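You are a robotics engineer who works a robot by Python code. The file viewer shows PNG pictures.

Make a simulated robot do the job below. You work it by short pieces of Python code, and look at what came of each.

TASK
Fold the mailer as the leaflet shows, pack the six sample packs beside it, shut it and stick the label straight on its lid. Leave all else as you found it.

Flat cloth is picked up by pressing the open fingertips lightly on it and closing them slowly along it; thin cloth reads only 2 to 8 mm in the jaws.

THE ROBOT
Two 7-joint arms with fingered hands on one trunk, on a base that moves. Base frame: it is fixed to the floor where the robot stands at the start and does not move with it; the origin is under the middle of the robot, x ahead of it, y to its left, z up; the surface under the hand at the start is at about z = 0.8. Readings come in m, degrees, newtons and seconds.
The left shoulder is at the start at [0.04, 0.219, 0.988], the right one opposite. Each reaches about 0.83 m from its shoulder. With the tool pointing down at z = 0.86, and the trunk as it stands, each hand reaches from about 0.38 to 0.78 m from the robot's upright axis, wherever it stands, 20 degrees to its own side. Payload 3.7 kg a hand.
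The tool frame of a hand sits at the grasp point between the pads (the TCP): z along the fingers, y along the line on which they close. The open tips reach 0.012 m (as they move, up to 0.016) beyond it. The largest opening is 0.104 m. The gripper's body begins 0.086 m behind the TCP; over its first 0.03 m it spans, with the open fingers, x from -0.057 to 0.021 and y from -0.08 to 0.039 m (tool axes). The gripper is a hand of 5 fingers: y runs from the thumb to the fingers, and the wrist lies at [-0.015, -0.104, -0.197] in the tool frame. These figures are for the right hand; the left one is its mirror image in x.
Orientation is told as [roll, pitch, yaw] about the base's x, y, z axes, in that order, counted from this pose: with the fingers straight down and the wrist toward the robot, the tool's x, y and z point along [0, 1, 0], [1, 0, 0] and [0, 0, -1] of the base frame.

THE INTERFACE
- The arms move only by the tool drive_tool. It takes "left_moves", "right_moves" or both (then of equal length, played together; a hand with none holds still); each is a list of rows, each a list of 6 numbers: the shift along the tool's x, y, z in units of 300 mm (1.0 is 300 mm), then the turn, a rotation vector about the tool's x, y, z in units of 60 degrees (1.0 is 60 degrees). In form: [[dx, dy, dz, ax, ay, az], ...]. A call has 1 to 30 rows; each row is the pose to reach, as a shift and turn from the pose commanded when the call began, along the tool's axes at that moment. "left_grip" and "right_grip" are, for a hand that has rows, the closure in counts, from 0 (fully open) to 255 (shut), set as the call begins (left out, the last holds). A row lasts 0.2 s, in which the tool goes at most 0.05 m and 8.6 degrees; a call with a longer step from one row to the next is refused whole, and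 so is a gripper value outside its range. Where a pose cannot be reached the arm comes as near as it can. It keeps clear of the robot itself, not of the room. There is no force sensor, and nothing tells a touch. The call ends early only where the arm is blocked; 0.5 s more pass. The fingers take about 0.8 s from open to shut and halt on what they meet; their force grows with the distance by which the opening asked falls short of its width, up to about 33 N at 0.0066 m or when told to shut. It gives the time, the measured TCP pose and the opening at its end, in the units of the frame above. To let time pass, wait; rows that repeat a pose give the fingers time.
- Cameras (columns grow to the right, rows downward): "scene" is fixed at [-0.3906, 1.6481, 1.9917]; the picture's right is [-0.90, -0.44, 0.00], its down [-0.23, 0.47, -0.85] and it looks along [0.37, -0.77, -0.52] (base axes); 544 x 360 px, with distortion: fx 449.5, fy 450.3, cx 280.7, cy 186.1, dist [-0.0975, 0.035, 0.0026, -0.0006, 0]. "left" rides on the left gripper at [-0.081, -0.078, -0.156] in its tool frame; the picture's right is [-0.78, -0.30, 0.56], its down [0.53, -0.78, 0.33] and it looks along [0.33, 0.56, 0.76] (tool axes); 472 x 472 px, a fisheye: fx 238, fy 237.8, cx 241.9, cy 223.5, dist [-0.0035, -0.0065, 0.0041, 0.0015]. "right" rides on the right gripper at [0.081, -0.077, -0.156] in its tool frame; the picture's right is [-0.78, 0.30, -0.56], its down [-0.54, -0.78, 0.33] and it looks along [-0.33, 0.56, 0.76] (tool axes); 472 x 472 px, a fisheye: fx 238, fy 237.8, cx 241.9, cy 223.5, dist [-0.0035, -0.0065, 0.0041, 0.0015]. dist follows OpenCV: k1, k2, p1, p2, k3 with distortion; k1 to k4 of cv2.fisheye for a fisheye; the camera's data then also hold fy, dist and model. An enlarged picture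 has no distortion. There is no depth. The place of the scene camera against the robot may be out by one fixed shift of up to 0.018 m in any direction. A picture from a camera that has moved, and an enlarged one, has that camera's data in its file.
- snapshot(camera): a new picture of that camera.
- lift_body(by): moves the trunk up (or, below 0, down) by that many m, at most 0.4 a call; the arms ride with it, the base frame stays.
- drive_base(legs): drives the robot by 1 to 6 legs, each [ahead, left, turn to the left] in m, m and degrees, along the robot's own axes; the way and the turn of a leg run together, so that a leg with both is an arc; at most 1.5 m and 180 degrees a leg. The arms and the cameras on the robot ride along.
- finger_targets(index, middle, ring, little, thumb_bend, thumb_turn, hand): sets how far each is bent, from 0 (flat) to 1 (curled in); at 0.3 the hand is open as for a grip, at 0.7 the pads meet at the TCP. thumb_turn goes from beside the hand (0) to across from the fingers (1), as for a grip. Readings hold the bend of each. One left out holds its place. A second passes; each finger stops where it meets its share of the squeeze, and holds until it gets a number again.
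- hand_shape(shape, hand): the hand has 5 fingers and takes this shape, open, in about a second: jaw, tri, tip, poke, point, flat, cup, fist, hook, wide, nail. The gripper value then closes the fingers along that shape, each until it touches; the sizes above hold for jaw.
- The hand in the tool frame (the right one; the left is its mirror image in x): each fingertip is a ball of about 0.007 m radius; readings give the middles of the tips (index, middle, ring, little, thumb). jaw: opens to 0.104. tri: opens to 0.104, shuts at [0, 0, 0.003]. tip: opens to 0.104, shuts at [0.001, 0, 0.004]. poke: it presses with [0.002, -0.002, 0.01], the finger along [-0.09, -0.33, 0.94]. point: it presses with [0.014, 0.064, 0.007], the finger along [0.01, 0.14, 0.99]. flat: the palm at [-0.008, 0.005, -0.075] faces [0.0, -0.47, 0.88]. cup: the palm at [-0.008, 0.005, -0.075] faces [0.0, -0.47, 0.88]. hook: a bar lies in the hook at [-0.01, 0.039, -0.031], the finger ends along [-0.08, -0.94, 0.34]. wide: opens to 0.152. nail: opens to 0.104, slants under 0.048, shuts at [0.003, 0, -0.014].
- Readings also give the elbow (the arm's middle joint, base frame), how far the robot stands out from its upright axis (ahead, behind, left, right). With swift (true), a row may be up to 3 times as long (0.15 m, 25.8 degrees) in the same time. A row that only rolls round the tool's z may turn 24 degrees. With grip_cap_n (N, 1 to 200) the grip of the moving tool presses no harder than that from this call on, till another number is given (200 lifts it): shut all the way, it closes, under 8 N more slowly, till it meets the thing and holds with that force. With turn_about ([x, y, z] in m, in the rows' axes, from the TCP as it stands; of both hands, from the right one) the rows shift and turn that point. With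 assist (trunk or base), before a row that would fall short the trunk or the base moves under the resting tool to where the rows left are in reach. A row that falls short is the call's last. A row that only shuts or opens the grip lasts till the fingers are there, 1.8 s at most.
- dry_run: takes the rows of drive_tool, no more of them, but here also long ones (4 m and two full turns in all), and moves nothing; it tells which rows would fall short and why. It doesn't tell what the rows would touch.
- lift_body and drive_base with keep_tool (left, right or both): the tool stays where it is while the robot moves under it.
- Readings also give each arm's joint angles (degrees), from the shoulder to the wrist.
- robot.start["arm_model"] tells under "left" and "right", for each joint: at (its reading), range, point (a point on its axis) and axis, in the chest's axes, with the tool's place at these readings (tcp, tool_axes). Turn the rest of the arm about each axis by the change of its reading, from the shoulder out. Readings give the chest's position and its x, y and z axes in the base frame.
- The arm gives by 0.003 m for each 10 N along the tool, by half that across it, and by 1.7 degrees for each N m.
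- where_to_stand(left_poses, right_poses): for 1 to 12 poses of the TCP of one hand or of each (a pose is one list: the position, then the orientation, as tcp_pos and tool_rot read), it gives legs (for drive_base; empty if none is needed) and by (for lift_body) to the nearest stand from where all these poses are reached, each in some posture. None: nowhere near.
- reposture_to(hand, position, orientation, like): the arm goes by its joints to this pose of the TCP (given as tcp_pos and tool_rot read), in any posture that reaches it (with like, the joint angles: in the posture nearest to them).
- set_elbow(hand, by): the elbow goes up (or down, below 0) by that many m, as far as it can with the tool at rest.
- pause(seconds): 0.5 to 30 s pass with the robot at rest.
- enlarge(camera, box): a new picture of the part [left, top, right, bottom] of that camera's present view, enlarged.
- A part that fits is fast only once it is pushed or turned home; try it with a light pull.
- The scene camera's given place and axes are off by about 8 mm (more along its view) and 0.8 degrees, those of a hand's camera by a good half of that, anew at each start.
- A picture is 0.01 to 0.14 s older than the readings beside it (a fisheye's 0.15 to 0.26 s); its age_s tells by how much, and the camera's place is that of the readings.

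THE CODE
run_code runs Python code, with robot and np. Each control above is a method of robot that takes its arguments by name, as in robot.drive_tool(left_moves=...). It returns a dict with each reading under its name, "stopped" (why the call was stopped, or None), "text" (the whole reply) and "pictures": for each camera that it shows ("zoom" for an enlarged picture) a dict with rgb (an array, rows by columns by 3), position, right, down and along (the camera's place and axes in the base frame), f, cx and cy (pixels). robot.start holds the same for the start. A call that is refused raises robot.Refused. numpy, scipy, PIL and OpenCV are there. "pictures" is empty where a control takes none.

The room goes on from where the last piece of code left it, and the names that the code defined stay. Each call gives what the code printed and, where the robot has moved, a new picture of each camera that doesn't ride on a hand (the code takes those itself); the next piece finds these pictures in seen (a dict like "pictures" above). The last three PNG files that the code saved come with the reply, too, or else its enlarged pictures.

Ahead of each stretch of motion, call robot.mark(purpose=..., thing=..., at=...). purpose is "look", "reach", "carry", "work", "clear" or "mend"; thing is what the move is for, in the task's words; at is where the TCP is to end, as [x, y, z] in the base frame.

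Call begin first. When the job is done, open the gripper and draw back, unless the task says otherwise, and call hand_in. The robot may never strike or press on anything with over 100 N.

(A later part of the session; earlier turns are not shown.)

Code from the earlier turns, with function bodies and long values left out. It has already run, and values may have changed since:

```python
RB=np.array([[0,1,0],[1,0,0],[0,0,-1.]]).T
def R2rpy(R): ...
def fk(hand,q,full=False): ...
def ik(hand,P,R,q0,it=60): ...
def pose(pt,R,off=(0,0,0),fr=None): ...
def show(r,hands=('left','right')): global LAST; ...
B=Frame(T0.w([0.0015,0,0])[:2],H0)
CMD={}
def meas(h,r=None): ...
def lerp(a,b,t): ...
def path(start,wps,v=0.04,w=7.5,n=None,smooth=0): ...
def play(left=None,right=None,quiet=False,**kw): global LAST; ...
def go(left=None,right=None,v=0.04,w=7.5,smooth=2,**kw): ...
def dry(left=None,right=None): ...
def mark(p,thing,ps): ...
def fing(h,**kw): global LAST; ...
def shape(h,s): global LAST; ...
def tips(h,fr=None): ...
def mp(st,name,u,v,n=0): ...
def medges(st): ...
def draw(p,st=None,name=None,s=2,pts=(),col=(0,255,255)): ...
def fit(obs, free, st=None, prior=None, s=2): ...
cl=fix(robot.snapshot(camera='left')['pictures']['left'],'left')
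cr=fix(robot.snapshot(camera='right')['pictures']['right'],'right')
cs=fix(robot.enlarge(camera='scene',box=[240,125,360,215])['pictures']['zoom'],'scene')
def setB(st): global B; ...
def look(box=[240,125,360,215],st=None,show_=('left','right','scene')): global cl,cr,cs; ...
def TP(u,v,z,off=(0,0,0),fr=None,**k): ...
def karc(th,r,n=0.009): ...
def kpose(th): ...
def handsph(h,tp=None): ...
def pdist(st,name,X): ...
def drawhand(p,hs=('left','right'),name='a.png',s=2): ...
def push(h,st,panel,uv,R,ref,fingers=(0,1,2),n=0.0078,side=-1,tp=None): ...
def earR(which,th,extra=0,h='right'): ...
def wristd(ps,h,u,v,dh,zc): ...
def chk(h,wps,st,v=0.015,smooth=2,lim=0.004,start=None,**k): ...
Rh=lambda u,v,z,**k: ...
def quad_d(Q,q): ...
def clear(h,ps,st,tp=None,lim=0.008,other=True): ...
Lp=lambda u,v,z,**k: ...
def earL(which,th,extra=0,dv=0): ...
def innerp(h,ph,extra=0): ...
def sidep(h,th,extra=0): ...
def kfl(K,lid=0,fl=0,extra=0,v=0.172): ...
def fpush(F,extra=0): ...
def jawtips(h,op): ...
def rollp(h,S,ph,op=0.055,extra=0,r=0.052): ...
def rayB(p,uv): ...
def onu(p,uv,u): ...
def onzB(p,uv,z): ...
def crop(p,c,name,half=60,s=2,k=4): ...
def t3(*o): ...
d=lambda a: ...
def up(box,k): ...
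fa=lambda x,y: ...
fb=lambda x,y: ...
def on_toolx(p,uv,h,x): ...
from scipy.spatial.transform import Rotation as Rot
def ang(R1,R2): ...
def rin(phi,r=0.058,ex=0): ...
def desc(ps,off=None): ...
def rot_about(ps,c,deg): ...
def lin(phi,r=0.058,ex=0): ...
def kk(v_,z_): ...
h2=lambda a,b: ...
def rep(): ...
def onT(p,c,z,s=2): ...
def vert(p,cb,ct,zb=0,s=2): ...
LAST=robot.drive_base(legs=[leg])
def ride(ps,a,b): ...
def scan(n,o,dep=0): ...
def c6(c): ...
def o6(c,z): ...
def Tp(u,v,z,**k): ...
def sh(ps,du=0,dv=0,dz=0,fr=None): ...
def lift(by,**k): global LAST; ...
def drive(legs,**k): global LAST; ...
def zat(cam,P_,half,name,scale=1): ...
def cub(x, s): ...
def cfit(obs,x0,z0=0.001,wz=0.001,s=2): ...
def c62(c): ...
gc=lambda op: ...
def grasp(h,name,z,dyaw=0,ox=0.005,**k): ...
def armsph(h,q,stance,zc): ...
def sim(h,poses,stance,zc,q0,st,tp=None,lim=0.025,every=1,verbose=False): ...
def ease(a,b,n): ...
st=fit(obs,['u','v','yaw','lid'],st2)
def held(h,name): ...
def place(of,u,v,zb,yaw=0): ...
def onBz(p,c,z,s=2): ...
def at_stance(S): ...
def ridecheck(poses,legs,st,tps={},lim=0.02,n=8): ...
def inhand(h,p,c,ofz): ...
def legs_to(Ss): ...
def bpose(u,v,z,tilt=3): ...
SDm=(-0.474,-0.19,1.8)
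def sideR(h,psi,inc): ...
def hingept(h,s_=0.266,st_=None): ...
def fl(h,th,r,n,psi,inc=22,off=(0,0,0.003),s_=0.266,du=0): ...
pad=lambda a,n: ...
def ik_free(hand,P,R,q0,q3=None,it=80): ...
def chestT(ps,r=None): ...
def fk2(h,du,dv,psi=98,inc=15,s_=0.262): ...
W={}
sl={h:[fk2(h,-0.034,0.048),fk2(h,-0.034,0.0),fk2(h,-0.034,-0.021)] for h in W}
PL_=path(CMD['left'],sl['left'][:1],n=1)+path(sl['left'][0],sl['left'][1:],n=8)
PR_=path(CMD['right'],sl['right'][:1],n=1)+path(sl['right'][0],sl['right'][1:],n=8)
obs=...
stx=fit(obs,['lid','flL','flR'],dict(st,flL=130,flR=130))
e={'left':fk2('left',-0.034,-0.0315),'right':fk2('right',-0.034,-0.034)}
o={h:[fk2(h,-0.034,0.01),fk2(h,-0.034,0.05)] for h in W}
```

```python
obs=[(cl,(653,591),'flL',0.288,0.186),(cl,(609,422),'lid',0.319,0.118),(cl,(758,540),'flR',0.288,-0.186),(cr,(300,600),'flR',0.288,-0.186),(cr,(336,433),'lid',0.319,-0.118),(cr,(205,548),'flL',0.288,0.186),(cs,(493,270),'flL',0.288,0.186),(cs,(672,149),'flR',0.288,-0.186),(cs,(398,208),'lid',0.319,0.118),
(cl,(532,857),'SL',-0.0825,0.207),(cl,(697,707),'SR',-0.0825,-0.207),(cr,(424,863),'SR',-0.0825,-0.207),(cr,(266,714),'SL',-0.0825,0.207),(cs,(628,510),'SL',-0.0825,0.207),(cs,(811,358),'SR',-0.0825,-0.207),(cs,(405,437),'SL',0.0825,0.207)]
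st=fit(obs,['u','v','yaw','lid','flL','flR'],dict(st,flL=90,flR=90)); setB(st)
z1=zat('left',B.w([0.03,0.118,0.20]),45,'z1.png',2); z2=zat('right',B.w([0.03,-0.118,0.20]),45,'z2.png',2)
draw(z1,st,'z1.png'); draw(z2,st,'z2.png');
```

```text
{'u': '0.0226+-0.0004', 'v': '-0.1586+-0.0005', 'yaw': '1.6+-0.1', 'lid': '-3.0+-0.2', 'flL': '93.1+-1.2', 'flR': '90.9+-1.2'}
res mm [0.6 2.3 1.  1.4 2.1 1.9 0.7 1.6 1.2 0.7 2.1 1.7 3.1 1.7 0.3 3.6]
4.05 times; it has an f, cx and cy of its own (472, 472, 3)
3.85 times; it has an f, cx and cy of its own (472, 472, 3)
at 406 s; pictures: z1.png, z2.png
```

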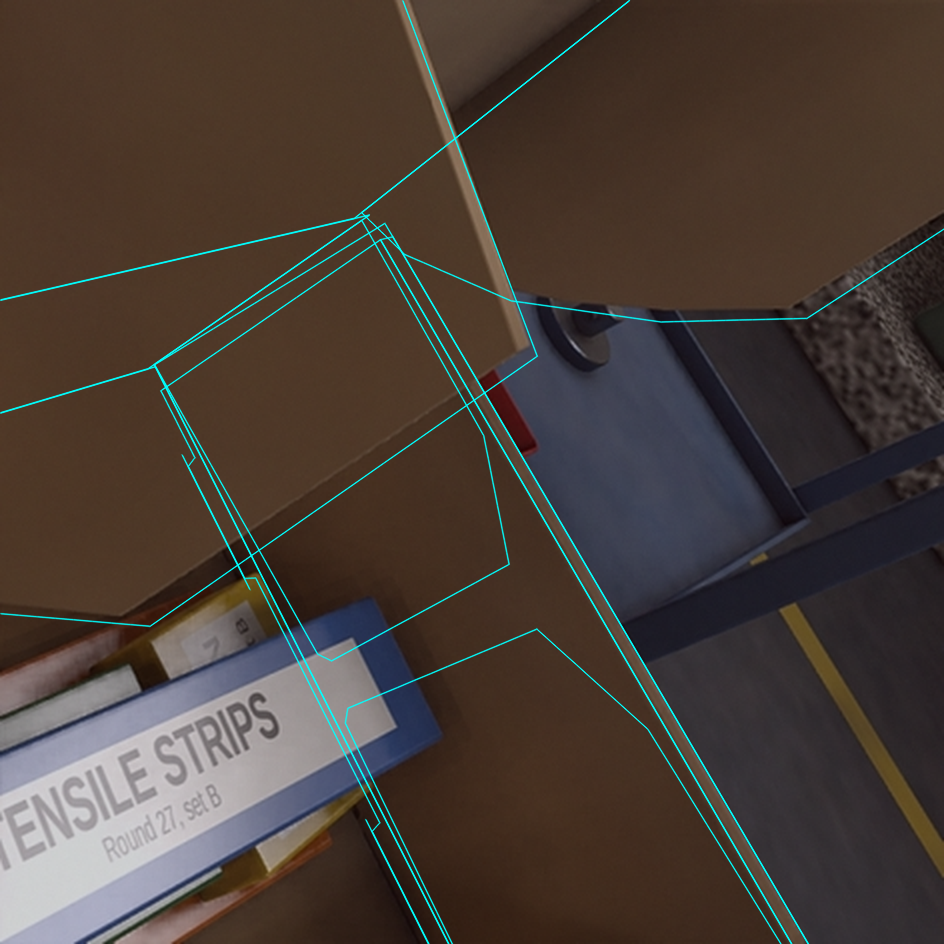

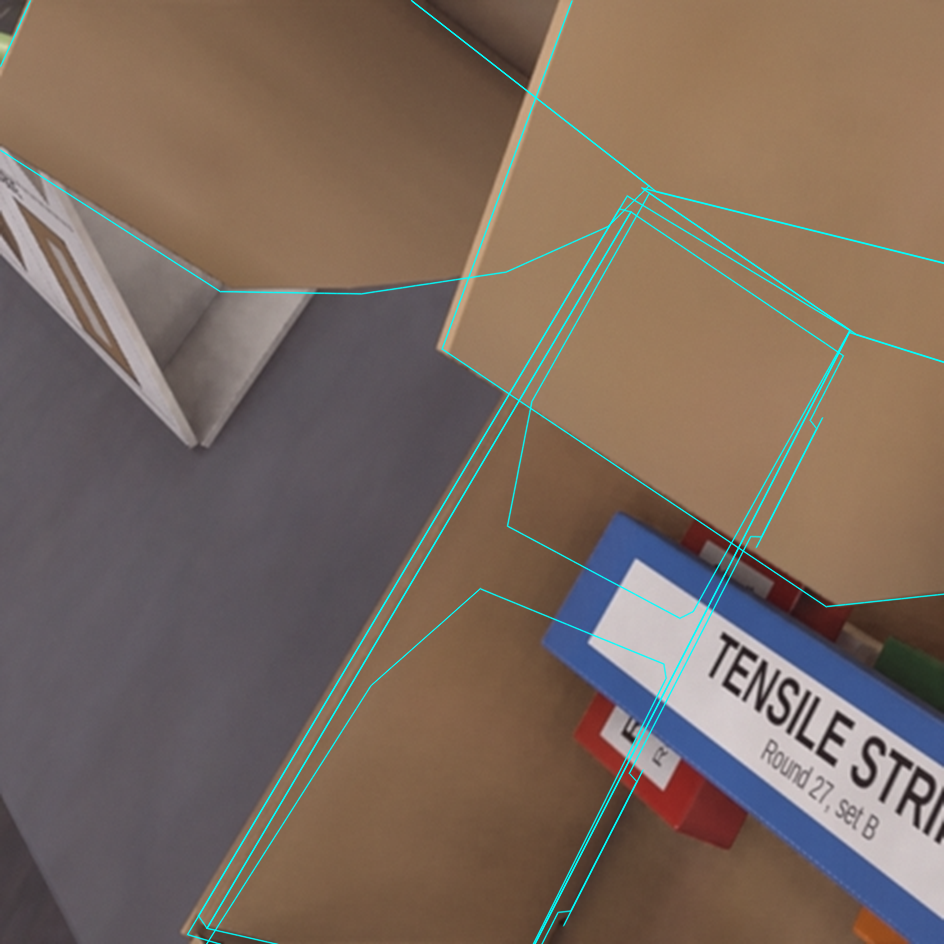

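```python
mark('reach','back wall of the mailer',TP(0.07,0.075,0.06))
shape('left','hook')
Hl=B.l(mp(st,'K',0.1595,0)); print(Hl, B.l(mp(st,'lid',0.319,0)))
def tk(phi,t,r,n,p,v=0.075,off=(0,0,0.003),Hl_=None):
    H=Hl if Hl_ is None else Hl_; f,a=np.radians([phi,phi-t])
    X=np.array([H[0]-0.1595*np.cos(f)-r*np.cos(a)+n*np.sin(a),v,H[2]+0.1595*np.sin(f)+r*np.sin(a)+n*np.cos(a)])
    return TP(*X,off=off,pitch=p)
ph0=95.5
Tpin=tk(ph0,0,0.045,0,8); Tpre=tk(ph0,0,0.10,0,8)
T1=[tk(ph0,t,0.045,0,p) for t,p in ((4,16),(14,26),(30,40),(50,56),(70,70),(88,80),(102,86))]
appR=[fk2('right',-0.05,0.07,psi=90,inc=25,s_=0.30),lerp(fk2('right',-0.06,0.0,psi=90,inc=25,s_=0.44),Tpre,0.5),Tpre,Tpin]
dry(right=appR+T1)
print([B.l(p[0]).round(3) for p in appR])
```

```text
left hook bend [0.59, 0.51, 0.55, 0.62, 0.75, 0.17] 0.0399 
 [[-0.0078  0.0332 -0.0154]
 [ 0.0114  0.0383 -0.0092]
 [ 0.0277  0.0344 -0.0131]
 [ 0.0474  0.025  -0.0282]
 [-0.0492  0.0491 -0.042 ]] None
[ 0.0854 -0.      0.0784] [ 0.1006 -0.      0.2372]
every row is in reach
right fingertips at the last pose, as now bent (base frame): [[0.447, -0.284, 1.058], [0.445, -0.301, 1.058], [0.439, -0.317, 1.059], [0.425, -0.33, 1.062], [0.442, -0.289, 1.012]]
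[array([ 0.072, -0.191,  0.22 ]), array([ 0.093, -0.023,  0.349]), array([0.11 , 0.075, 0.34 ]), array([0.105, 0.075, 0.285])]
at 407 s; pictures: scene
```

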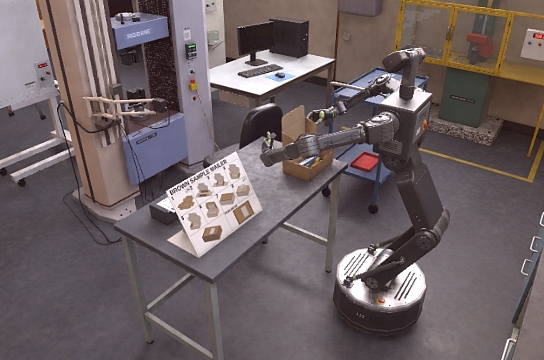

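```python
IX=np.array([-0.0078,0.0332,-0.0154])
def hk(u,v,z,psi=102,inc=22,off=None): return pose([u,v,z],sideR('left',psi,inc),IX if off is None else off,B)
appL=[hk(0.112,0.165,0.12),hk(0.108,0.12,0.072),hk(0.106,0.072,0.066)]
chk('left',appL,st,lim=0.012,other=False); print('final',clear('left',hk(0.0945,0.072,0.066),st,lim=0.015,other=False))
def mixp(pos,R): return (B.w(pos),R)
Ra_=CMD['right'][1]; Rb_=Tpre[1]; Rm=lambda t:lerp((np.zeros(3),Ra_),(np.zeros(3),Rb_),t)[1]
appR=[mixp([0.085,-0.185,0.26],Rm(0.2)),mixp([0.095,-0.17,0.345],Rm(0.5)),mixp([0.105,0.0,0.355],Rm(0.85)),Tpre,Tpin]
print('R'); chk('right',appR,st,tp=jawtips('right',0.04),lim=0.012,other=False)
FO=np.array([-0.005,0.007,0.004])
T2=[tk(f,t,0.045,0.0085,p,off=FO,v=0.07) for f,t,p in ((85,100,82),(70,102,74),(55,104,66),(42,106,60),(32,107,57),(24,108,55),(17,105,55))]
P_=path(CMD['right'],appR,v=0.04,smooth=2); print(len(P_))
dry(right=P_+T1); dry(right=appR+T1+T2); dry(left=appL)
tpT=jawtips('right',0.0); tpT[4]=[0,-0.06,0.002]
for p,(f,t) in zip(T2,((85,100),(70,102),(55,104),(42,106),(32,107),(24,108),(17,105))):
    print(f,B.l(p[0]).round(3),clear('right',p,dict(st,lid=90-f+2.5,tuck=t),tp=tpT,other=hk(0.0945,0.072,0.066)))
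```

```text
10 [0.072 0.096 0.057] ['lid~th 7', 'flL~th 7']
11 [0.072 0.082 0.055] ['lid~th -4', 'flL~th -4']
12 [0.071 0.068 0.053] ['K~palm 4', 'lid~th -14', 'eKL~palm 6', 'flL~th -14', 'SL~palm 4', 'PL~palm 7', 'IL~palm 10']
final ['base~f3 14', 'K~palm 0', 'lid~th -11', 'eKL~palm 1', 'flL~th -13', 'SL~palm -2', 'PL~palm -1', 'IL~palm 3', 'table~f3 12']
R
13
right hand would fall short: row 5, 6, 7, 8, 9, 10, 11, 12, 13, 14, 15, 16, 17 (row 5: joint 3, 7 at its end (1 is at the shoulder); short by 0.008 m and 3.0 degrees; another posture of the arm reaches the last pose; with assist the robot looks for a place from which the rows are in reach)
right fingertips at the last pose, as now bent (base frame): [[0.447, -0.284, 1.058], [0.445, -0.301, 1.058], [0.439, -0.317, 1.059], [0.425, -0.33, 1.062], [0.442, -0.289, 1.012]]
right hand would fall short: row 2, 3, 4, 5, 6, 7, 8, 9 (row 2: joint 3, 7 at its end (1 is at the shoulder); short by 0.02 m and 6.0 degrees; another posture of the arm reaches the last pose; with assist the robot looks for a place from which the rows are in reach)
right fingertips at the last pose, as now bent (base frame): [[0.322, -0.267, 0.896], [0.32, -0.284, 0.896], [0.315, -0.3, 0.899], [0.304, -0.313, 0.908], [0.294, -0.269, 0.859]]
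every row is in reach
left fingertips at the last pose, as now bent (base frame): [[0.495, -0.299, 0.87], [0.5, -0.3, 0.849], [0.5, -0.29, 0.835], [0.499, -0.267, 0.823], [0.513, -0.297, 0.917]]
85 [0.021 0.075 0.228] ['tuck~f1 1']
70 [-0.018  0.075  0.206] ['tuck~f1 1']
55 [-0.049  0.075  0.176] ['tuck~f1 0']
42 [-0.067  0.075  0.144] ['tuck~f1 0']
32 [-0.077  0.075  0.118] ['tuck~f1 0']
24 [-0.081  0.075  0.096] ['lid~f1 7', 'tuck~f1 -1']
17 [-0.085  0.075  0.077] ['F~f0 -1', 'lid~f1 5', 'tuck~f1 -2']
at 407 s; pictures: scene
```

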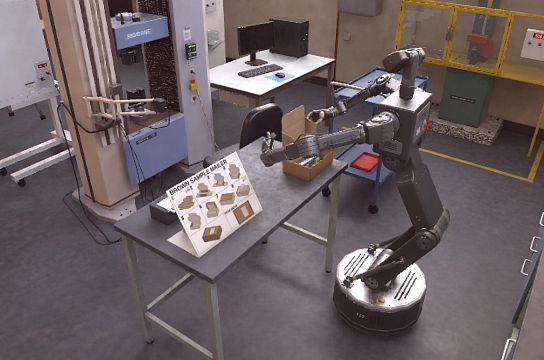

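```python
for psi,inc,vi in ((102,22,0.095),(110,12,0.085),(110,12,0.09),(110,22,0.085),(115,12,0.08)):
    p=hk(0.0945,vi,0.066,psi,inc); print(psi,inc,vi,round(wristd(p,'left',*SDm,1.224),3),clear('left',p,st,lim=0.008,other=False))
def jsim(h,ps,like,st,tp=None,n=10):
    P,R,o,Rc=chestT(ps); q1,ep,er,_=ik(h,P,R,like); q0=np.array(LAST[h+'_joint angles']); print('end',q1.round(),round(ep,4))
    for t in np.linspace(0,1,n+1):
        p,r=fk(h,q0+(q1-q0)*t); X=(o+Rc@p,Rc@r); print(round(t,1),B.l(X[0]).round(3),clear(h,X,st,tp=tp,lim=0.015,other=False))
    return q1
for tgt in (mixp([0.07,-0.20,0.35],Rm(0.7)),sh(Tpre,0,-0.10,0.02)):
    q1=jsim('right',tgt,[70,40,-70,80,50,-70,50],st,jawtips('right',0.032))
```

```text
102 22 0.095 0.559 ['K~f0 1', 'lid~th -5', 'eKL~f3 3', 'flL~th -5', 'SL~f3 3']
110 12 0.085 0.603 ['K~f0 1', 'lid~th -2', 'flL~th -2', 'SL~th 8', 'table~f3 7']
110 12 0.09 0.604 ['K~f0 1', 'lid~th 1', 'eKL~f3 8', 'flL~th 1', 'table~f3 7']
110 22 0.085 0.583 ['K~f0 1', 'lid~th -7', 'flL~th -7']
115 12 0.08 0.619 ['K~f0 1', 'lid~th -2', 'flL~th -2', 'SL~th 7', 'PL~th 8', 'table~f3 7']
end [ 84.  53. -64. 100.  74. -67.  53.] 0.0
0.0 [ 0.079 -0.168  0.183] []
0.1 [ 0.112 -0.162  0.202] []
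0.2 [ 0.138 -0.161  0.221] []
0.3 [ 0.157 -0.162  0.24 ] []
0.4 [ 0.167 -0.166  0.258] []
0.5 [ 0.17  -0.17   0.275] []
0.6 [ 0.164 -0.174  0.291] []
0.7 [ 0.151 -0.178  0.306] []
0.8 [ 0.13  -0.183  0.321] []
0.9 [ 0.103 -0.19   0.335] []
1.0 [ 0.07 -0.2   0.35] []
end [103.  15. -87.  81.  60. -80.  68.] 0.0
0.0 [ 0.079 -0.168  0.183] []
0.1 [ 0.119 -0.143  0.198] []
0.2 [ 0.151 -0.121  0.215] []
0.3 [ 0.176 -0.101  0.234] []
0.4 [ 0.192 -0.083  0.253] []
0.5 [ 0.199 -0.067  0.272] []
0.6 [ 0.197 -0.054  0.29 ] []
0.7 [ 0.187 -0.042  0.307] []
0.8 [ 0.168 -0.034  0.324] []
0.9 [ 0.142 -0.028  0.342] []
1.0 [ 0.11  -0.025  0.36 ] []
at 407 s; pictures: none, as the robot has not moved
```

```python
def repost(h,ps,like):
    global LAST
    LAST=robot.reposture_to(hand=h,position=[float(x) for x in ps[0]],orientation=[float(x) for x in R2rpy(ps[1])],like=[float(x) for x in like]); CMD[h]=ps; show(LAST,[h])
try: R2rpy
except NameError:
    def R2rpy(R): return Rot.from_matrix(R@RB.T).as_euler('xyz',degrees=True)
print(R2rpy(meas('right')[1]),LAST['right_tool_rot'])
tgt=mixp([0.085,-0.18,0.355],Rm(0.75)); P,R,o,Rc=chestT(tgt); q1=ik('right',P,R,[70,40,-70,80,50,-70,50])[0]; print(q1.round())
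assert np.abs(np.array(R2rpy(meas('right')[1]))-LAST['right_tool_rot']).max()<0.5
mark('reach','front tuck of the lid',Tpin)
repost('right',tgt,q1)
print(LAST['left_fingertips'],LAST['left_bend'])
look([250,120,320,173],None)
```

```text
[75.  -0.1  0.4] [75.0, -0.1, 0.4]
[ 89.  48. -69.  97.  71. -70.  55.]
t 410.5 stopped: None | base [-0.1153, -0.307, -7.5] chest z 1.2216
  right tcp(T) [ 0.1143 -0.3355  0.3539] rpy(T) [18.6 -5.1  2.2] w 0.0305 jaw q [ 88  47 -68  97  70 -71  55] elb [-0.19 -0.62  0.42]
[[-0.0094, 0.0326, -0.0161], [0.0107, 0.0369, -0.0103], [0.0275, 0.0317, -0.016], [0.0458, 0.0209, -0.031], [-0.0501, 0.0495, -0.0417]] [0.6, 0.53, 0.58, 0.67, 0.75, 0.13]
at 411 s; pictures: scene, a.png, b.png, c.png
```

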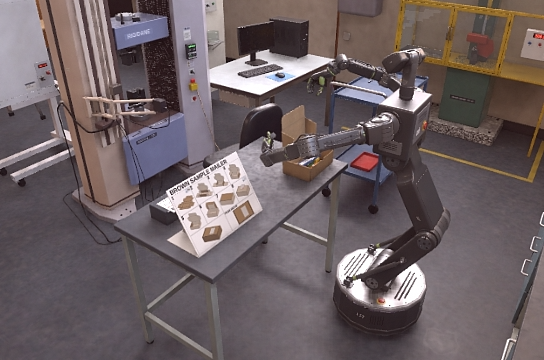

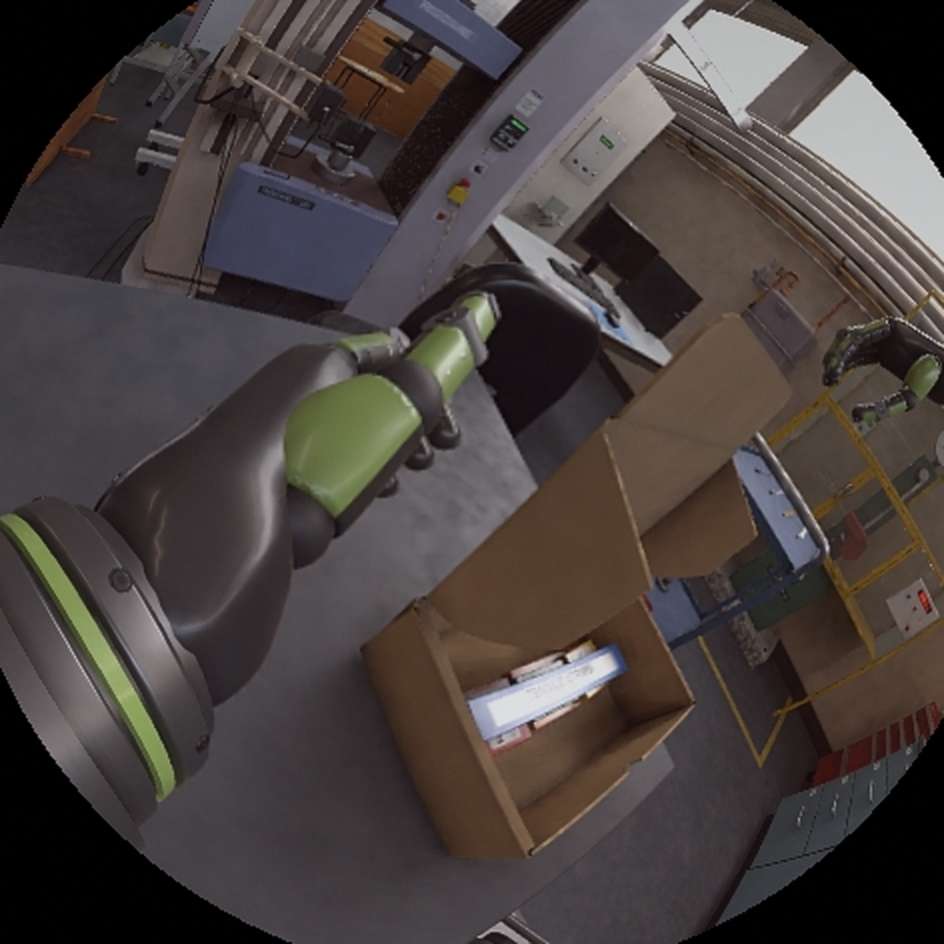

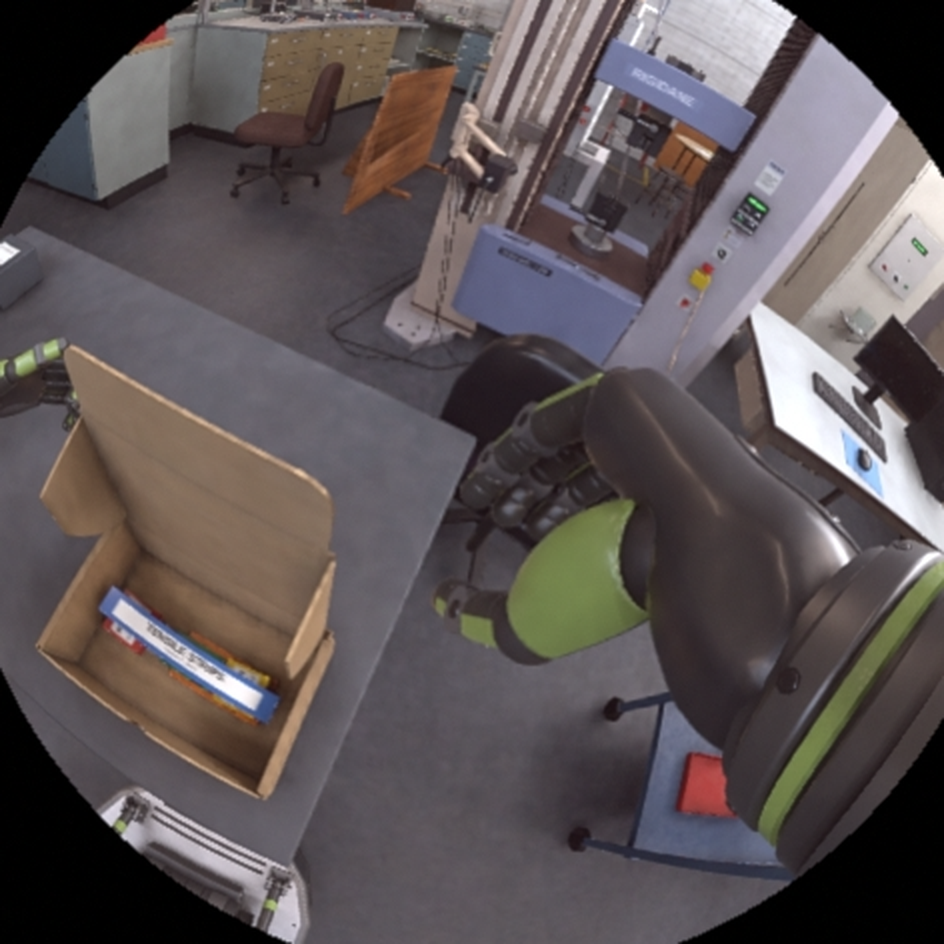

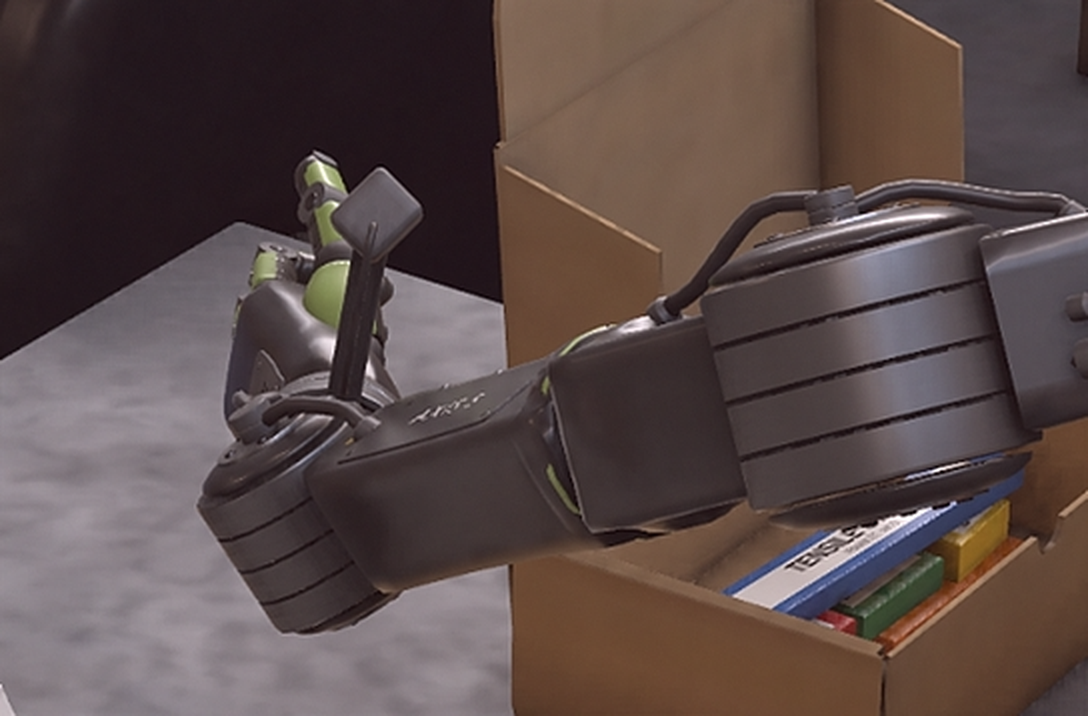

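```python
IX=np.array(LAST['left_fingertips'][0])
for psi,inc,vi in ((104,14,0.098),(104,10,0.098),(106,14,0.10),(100,10,0.10),(102,12,0.102)):
    p=hk(0.0945,vi,0.069,psi,inc); print(psi,inc,vi,round(wristd(p,'left',*SDm,1.224),3),clear('left',p,st,lim=0.008,other=False),B.l(p[0]+np.array(LAST['left_fingertips'])@p[1].T).round(3)[:4].tolist())
VT=0.093
Tpin=tk(ph0,0,0.045,0,8,v=VT); Tpre=tk(ph0,0,0.10,0,8,v=VT)
T1=[tk(ph0,t,0.045,0,p,v=VT) for t,p in ((4,16),(14,26),(30,40),(50,56),(70,70),(88,80),(102,86))]
SEQ2=((85,100,82),(70,102,74),(55,104,66),(42,106,60),(32,107,57),(25,107,55),(19,105,55))
T2=[tk(f,t,0.045,0.0085,p,off=FO,v=VT-0.005) for f,t,p in SEQ2]
appR=[mixp([0.105,0.03,0.36],Rm(0.97)),Tpre,Tpin]
chk('right',appR,st,tp=jawtips('right',0.04),lim=0.01,other=False)
print([clear('right',p,dict(st,tuck=t),tp=jawtips('right',0.003),lim=0.006,other=False) for p,t in zip(T1,(4,14,30,50,70,88,102))])
dry(right=appR+T1+T2)
```

```text
104 14 0.098 0.582 ['K~f3 -1', 'lid~th 3', 'eKL~f3 -1', 'flL~th 3', 'SL~f3 -1', 'IL~f3 6'] [[0.095, 0.098, 0.069], [0.098, 0.096, 0.048], [0.096, 0.107, 0.033], [0.09, 0.128, 0.019]]
104 10 0.098 0.589 ['K~f3 -2', 'lid~f0 5', 'eKL~f3 -2', 'flL~th 5', 'SL~f3 -0', 'IL~f3 5'] [[0.095, 0.098, 0.069], [0.098, 0.095, 0.048], [0.095, 0.104, 0.033], [0.089, 0.124, 0.017]]
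106 14 0.1 0.588 ['K~f3 1', 'lid~th 5', 'eKL~f3 1', 'flL~th 5', 'SL~f3 0'] [[0.095, 0.1, 0.069], [0.098, 0.098, 0.048], [0.096, 0.109, 0.033], [0.091, 0.13, 0.019]]
100 10 0.1 0.577 ['K~f3 -4', 'lid~f0 5', 'eKL~f3 -4', 'flL~th 5', 'SL~f3 -3', 'IL~f3 3'] [[0.095, 0.1, 0.069], [0.098, 0.097, 0.048], [0.095, 0.106, 0.033], [0.087, 0.126, 0.017]]
102 12 0.102 0.58 ['K~f3 -1', 'lid~f0 5', 'eKL~f3 -1', 'flL~th 6', 'SL~f3 -2', 'IL~f3 6'] [[0.094, 0.102, 0.069], [0.098, 0.1, 0.048], [0.095, 0.11, 0.033], [0.088, 0.13, 0.018]]
[['tuck~f3 -5'], ['tuck~f3 -5'], ['tuck~f3 -4'], ['tuck~f3 -3'], ['tuck~f3 -1'], ['tuck~th 0'], ['tuck~th -2']]
every row is in reach
right fingertips at the last pose, as now bent (base frame): [[0.326, -0.249, 0.901], [0.324, -0.266, 0.901], [0.319, -0.282, 0.904], [0.308, -0.295, 0.913], [0.298, -0.251, 0.864]]
at 411 s; pictures: scene
```

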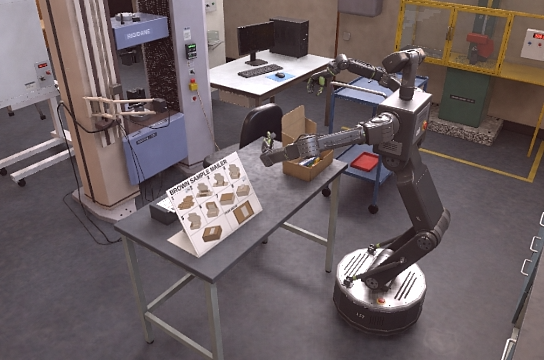

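```python
HK=hk(0.0955,0.101,0.069,105,16)
appL=[hk(0.115,0.16,0.11,102,16),hk(0.110,0.125,0.072,105,16),hk(0.104,0.102,0.069,105,16),HK]
chk('left',appL,st,lim=0.003,other=False)
PR_=path(CMD['right'],appR,v=0.035,smooth=2); PL_=path(CMD['left'],appL,v=0.02,smooth=1,n=len(PR_)); print(len(PR_),len(PL_))
play(left=PL_,right=PR_,right_grip=gc(0.04))
look([240,105,360,195],st)
print(tips('left').round(4))
```

```text
10 [0.061 0.097 0.056] ['K~f0 2', 'SL~f3 2']
10 10
t 413.0 stopped: None | base [-0.1154, -0.3071, -7.5] chest z 1.2231
  left tcp(T) [ 0.081  -0.0602  0.057 ] rpy(T) [-74.2   0.  -13.4] w 0.0402 hook q [  63   32 -111   47   25   52  127] elb [-0.2   0.19  0.29]
  right tcp(T) [ 0.1266 -0.0627  0.2856] rpy(T) [-0.2 -8.   1.6] w 0.0387 jaw q [ 95  -4 -87  67  50 -80  74] elb [-0.11 -0.36  0.45]
   off cmd(T) [ 0.0004 -0.0002  0.0015] 0.2 deg
   off cmd(T) [0.002  0.     0.0006] 0.2 deg
[[0.0959 0.1008 0.0704]
 [0.1    0.0996 0.0495]
 [0.0976 0.1107 0.0349]
 [0.0922 0.1322 0.0214]
 [0.1157 0.1096 0.1166]]
at 413 s; pictures: scene, a.png, b.png, c.png
```

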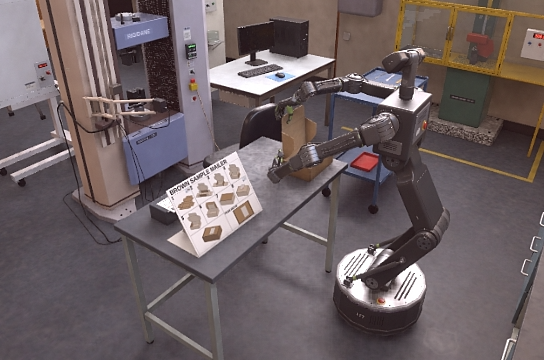

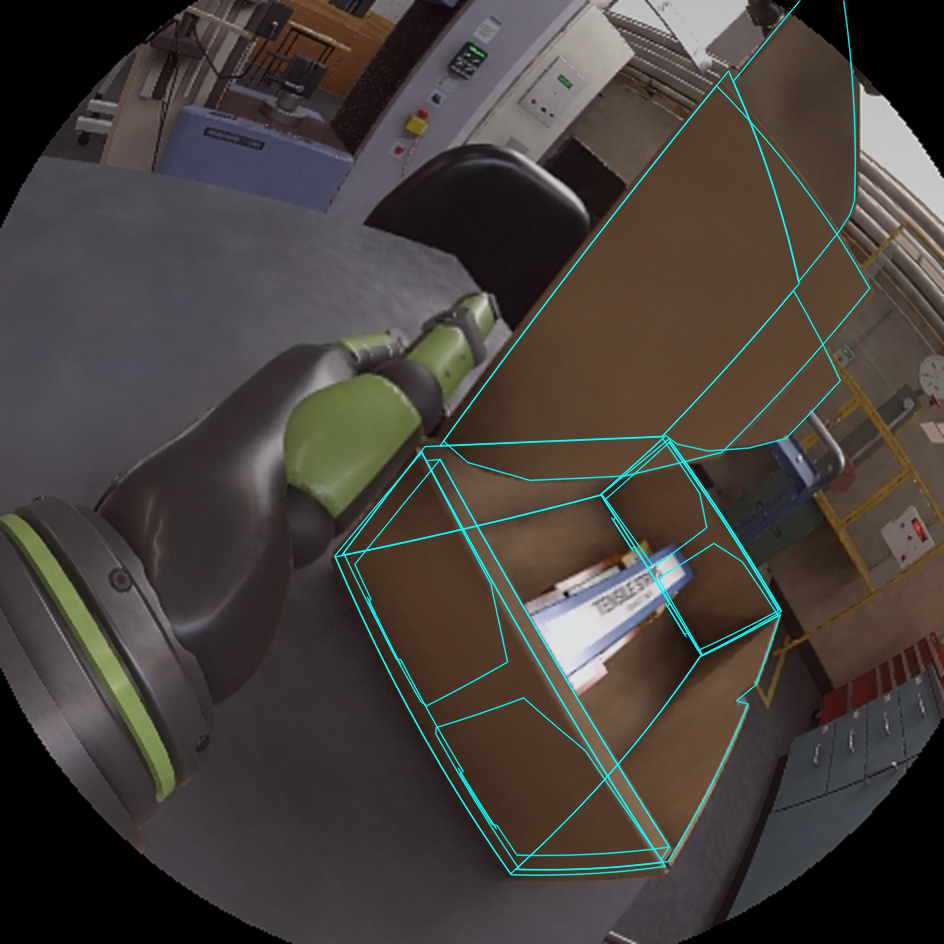

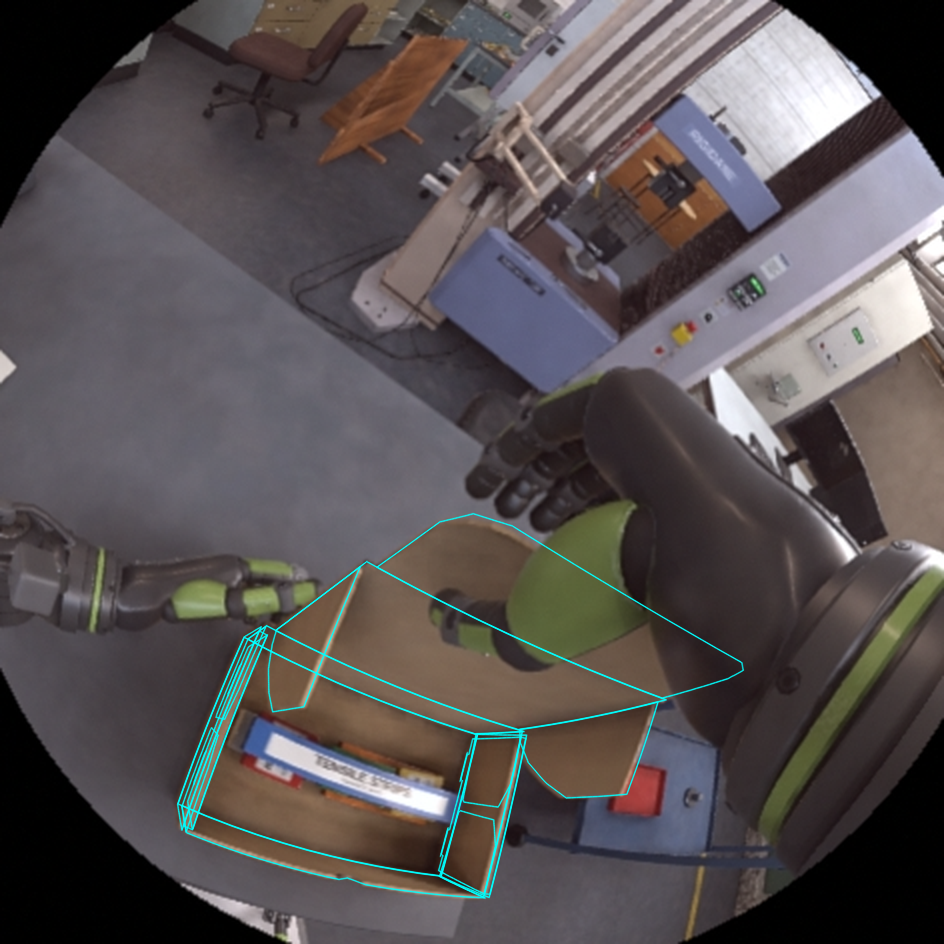

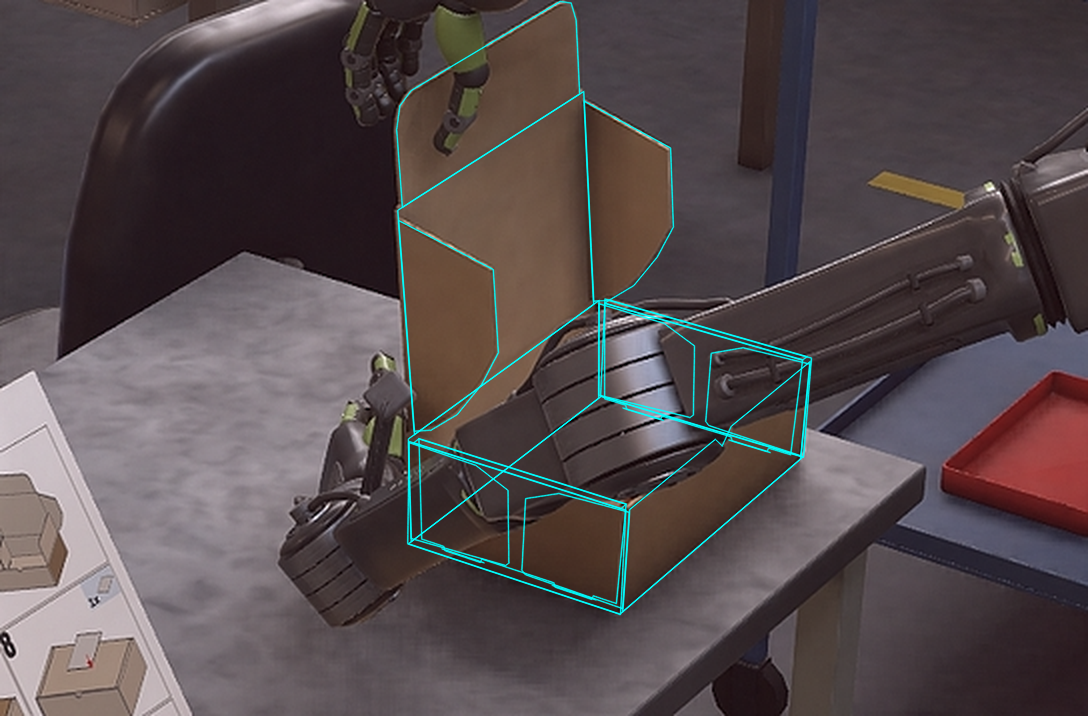

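```python
mark('work','front tuck of the lid',T1[-1])
play(right=[Tpin],right_grip=255,grip_cap_n=18,quiet=True)
go(right=T1,v=0.012,w=6.5,smooth=0)
look([240,105,360,195],dict(st,tuck=102))
```

```text
t 418.4 stopped: None | base [-0.1153, -0.3071, -7.6] chest z 1.2246
  right tcp(T) [ 0.0716 -0.0654  0.2358] rpy(T) [ -0.3 -86.4   2.2] w 0.0 jaw q [  64   -6 -113   73  -52 -103  112] elb [-0.15 -0.35  0.28]
   off cmd(T) [-0.0014 -0.0013  0.0035] 0.5 deg
at 418 s; pictures: scene, a.png, b.png, c.png
```

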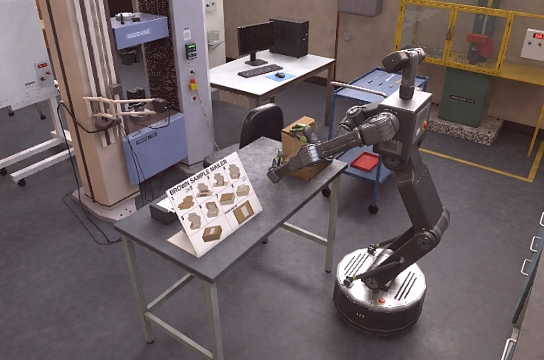

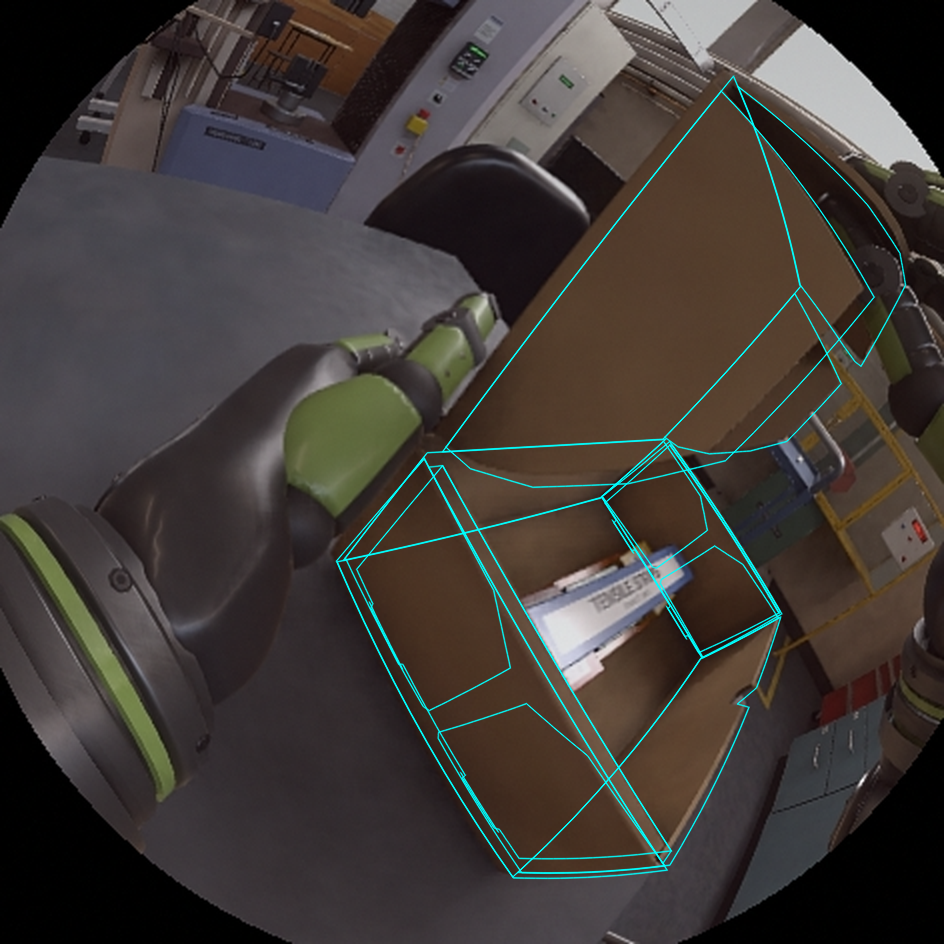

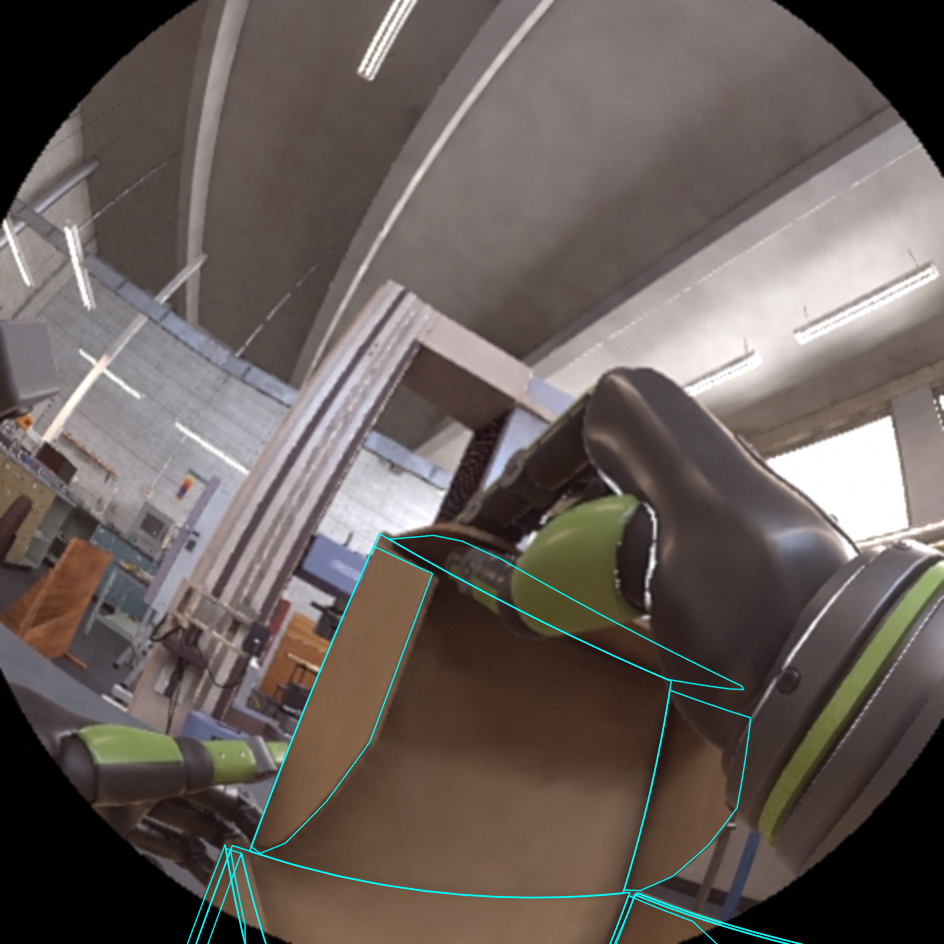

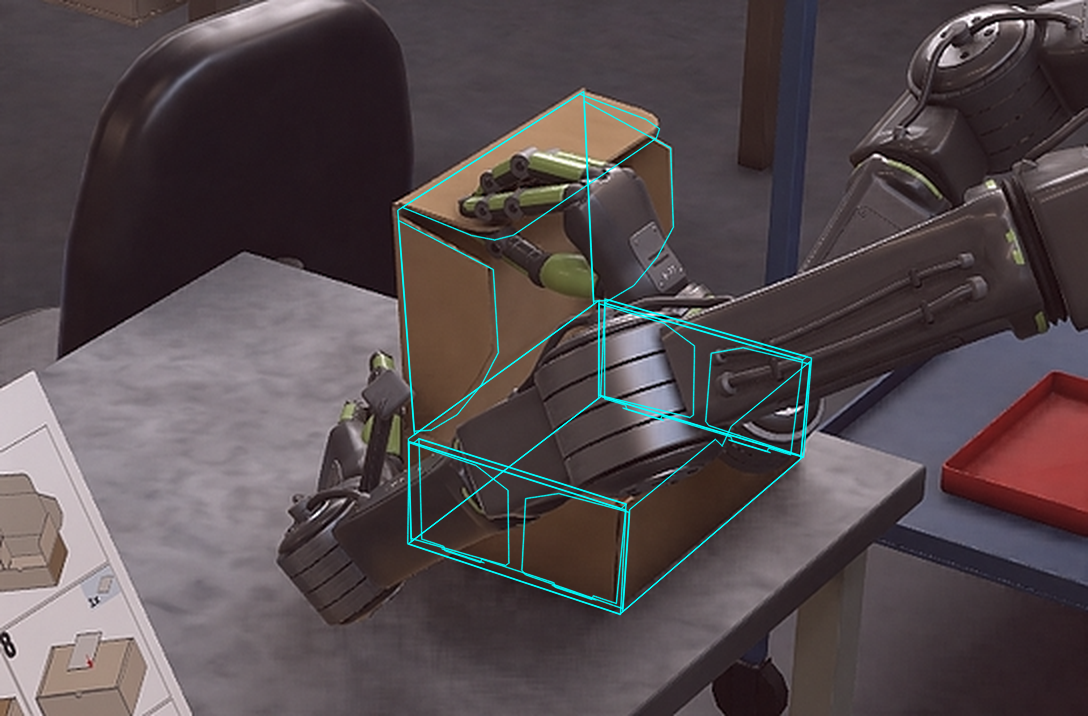

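```python
T2=[tk(f,t,0.045,0.007,p,off=FO,v=VT-0.005) for f,t,p in SEQ2]
mark('work','lid of the mailer',T2[-1])
fing('right',thumb_bend=0.3)
go(right=T2[:3],v=0.018,w=6,smooth=0)
print(LAST['right_fingertips'])
look([240,105,360,195],dict(st,tuck=102,lid=37.5))
```

```text
right bend [0.68, 0.71, 0.7, 0.72, 0.34, 1.0] 
 [[ 0.0049  0.0044  0.005 ]
 [-0.0104  0.0059  0.0031]
 [-0.0281  0.0041  0.0009]
 [-0.0427  0.0035 -0.0115]
 [-0.0073 -0.0573  0.0013]] None
t 421.5 stopped: None | base [-0.1154, -0.3071, -7.5] chest z 1.2231
  right tcp(T) [-0.0281 -0.0677  0.1792] rpy(T) [  0.3 -66.4   1.5] w 0.0474 fingers q [ 41   0 -96  94 -63 -97  89] elb [-0.22 -0.38  0.18]
   off cmd(T) [-0.0007 -0.0008  0.0043] 0.5 deg
[[0.005, 0.0026, 0.0034], [-0.01, 0.0057, 0.0038], [-0.0266, 0.0042, 0.0021], [-0.0427, 0.0035, -0.0115], [-0.0087, -0.0571, 0.0006]]
at 421 s; pictures: scene, a.png, b.png, c.png
```

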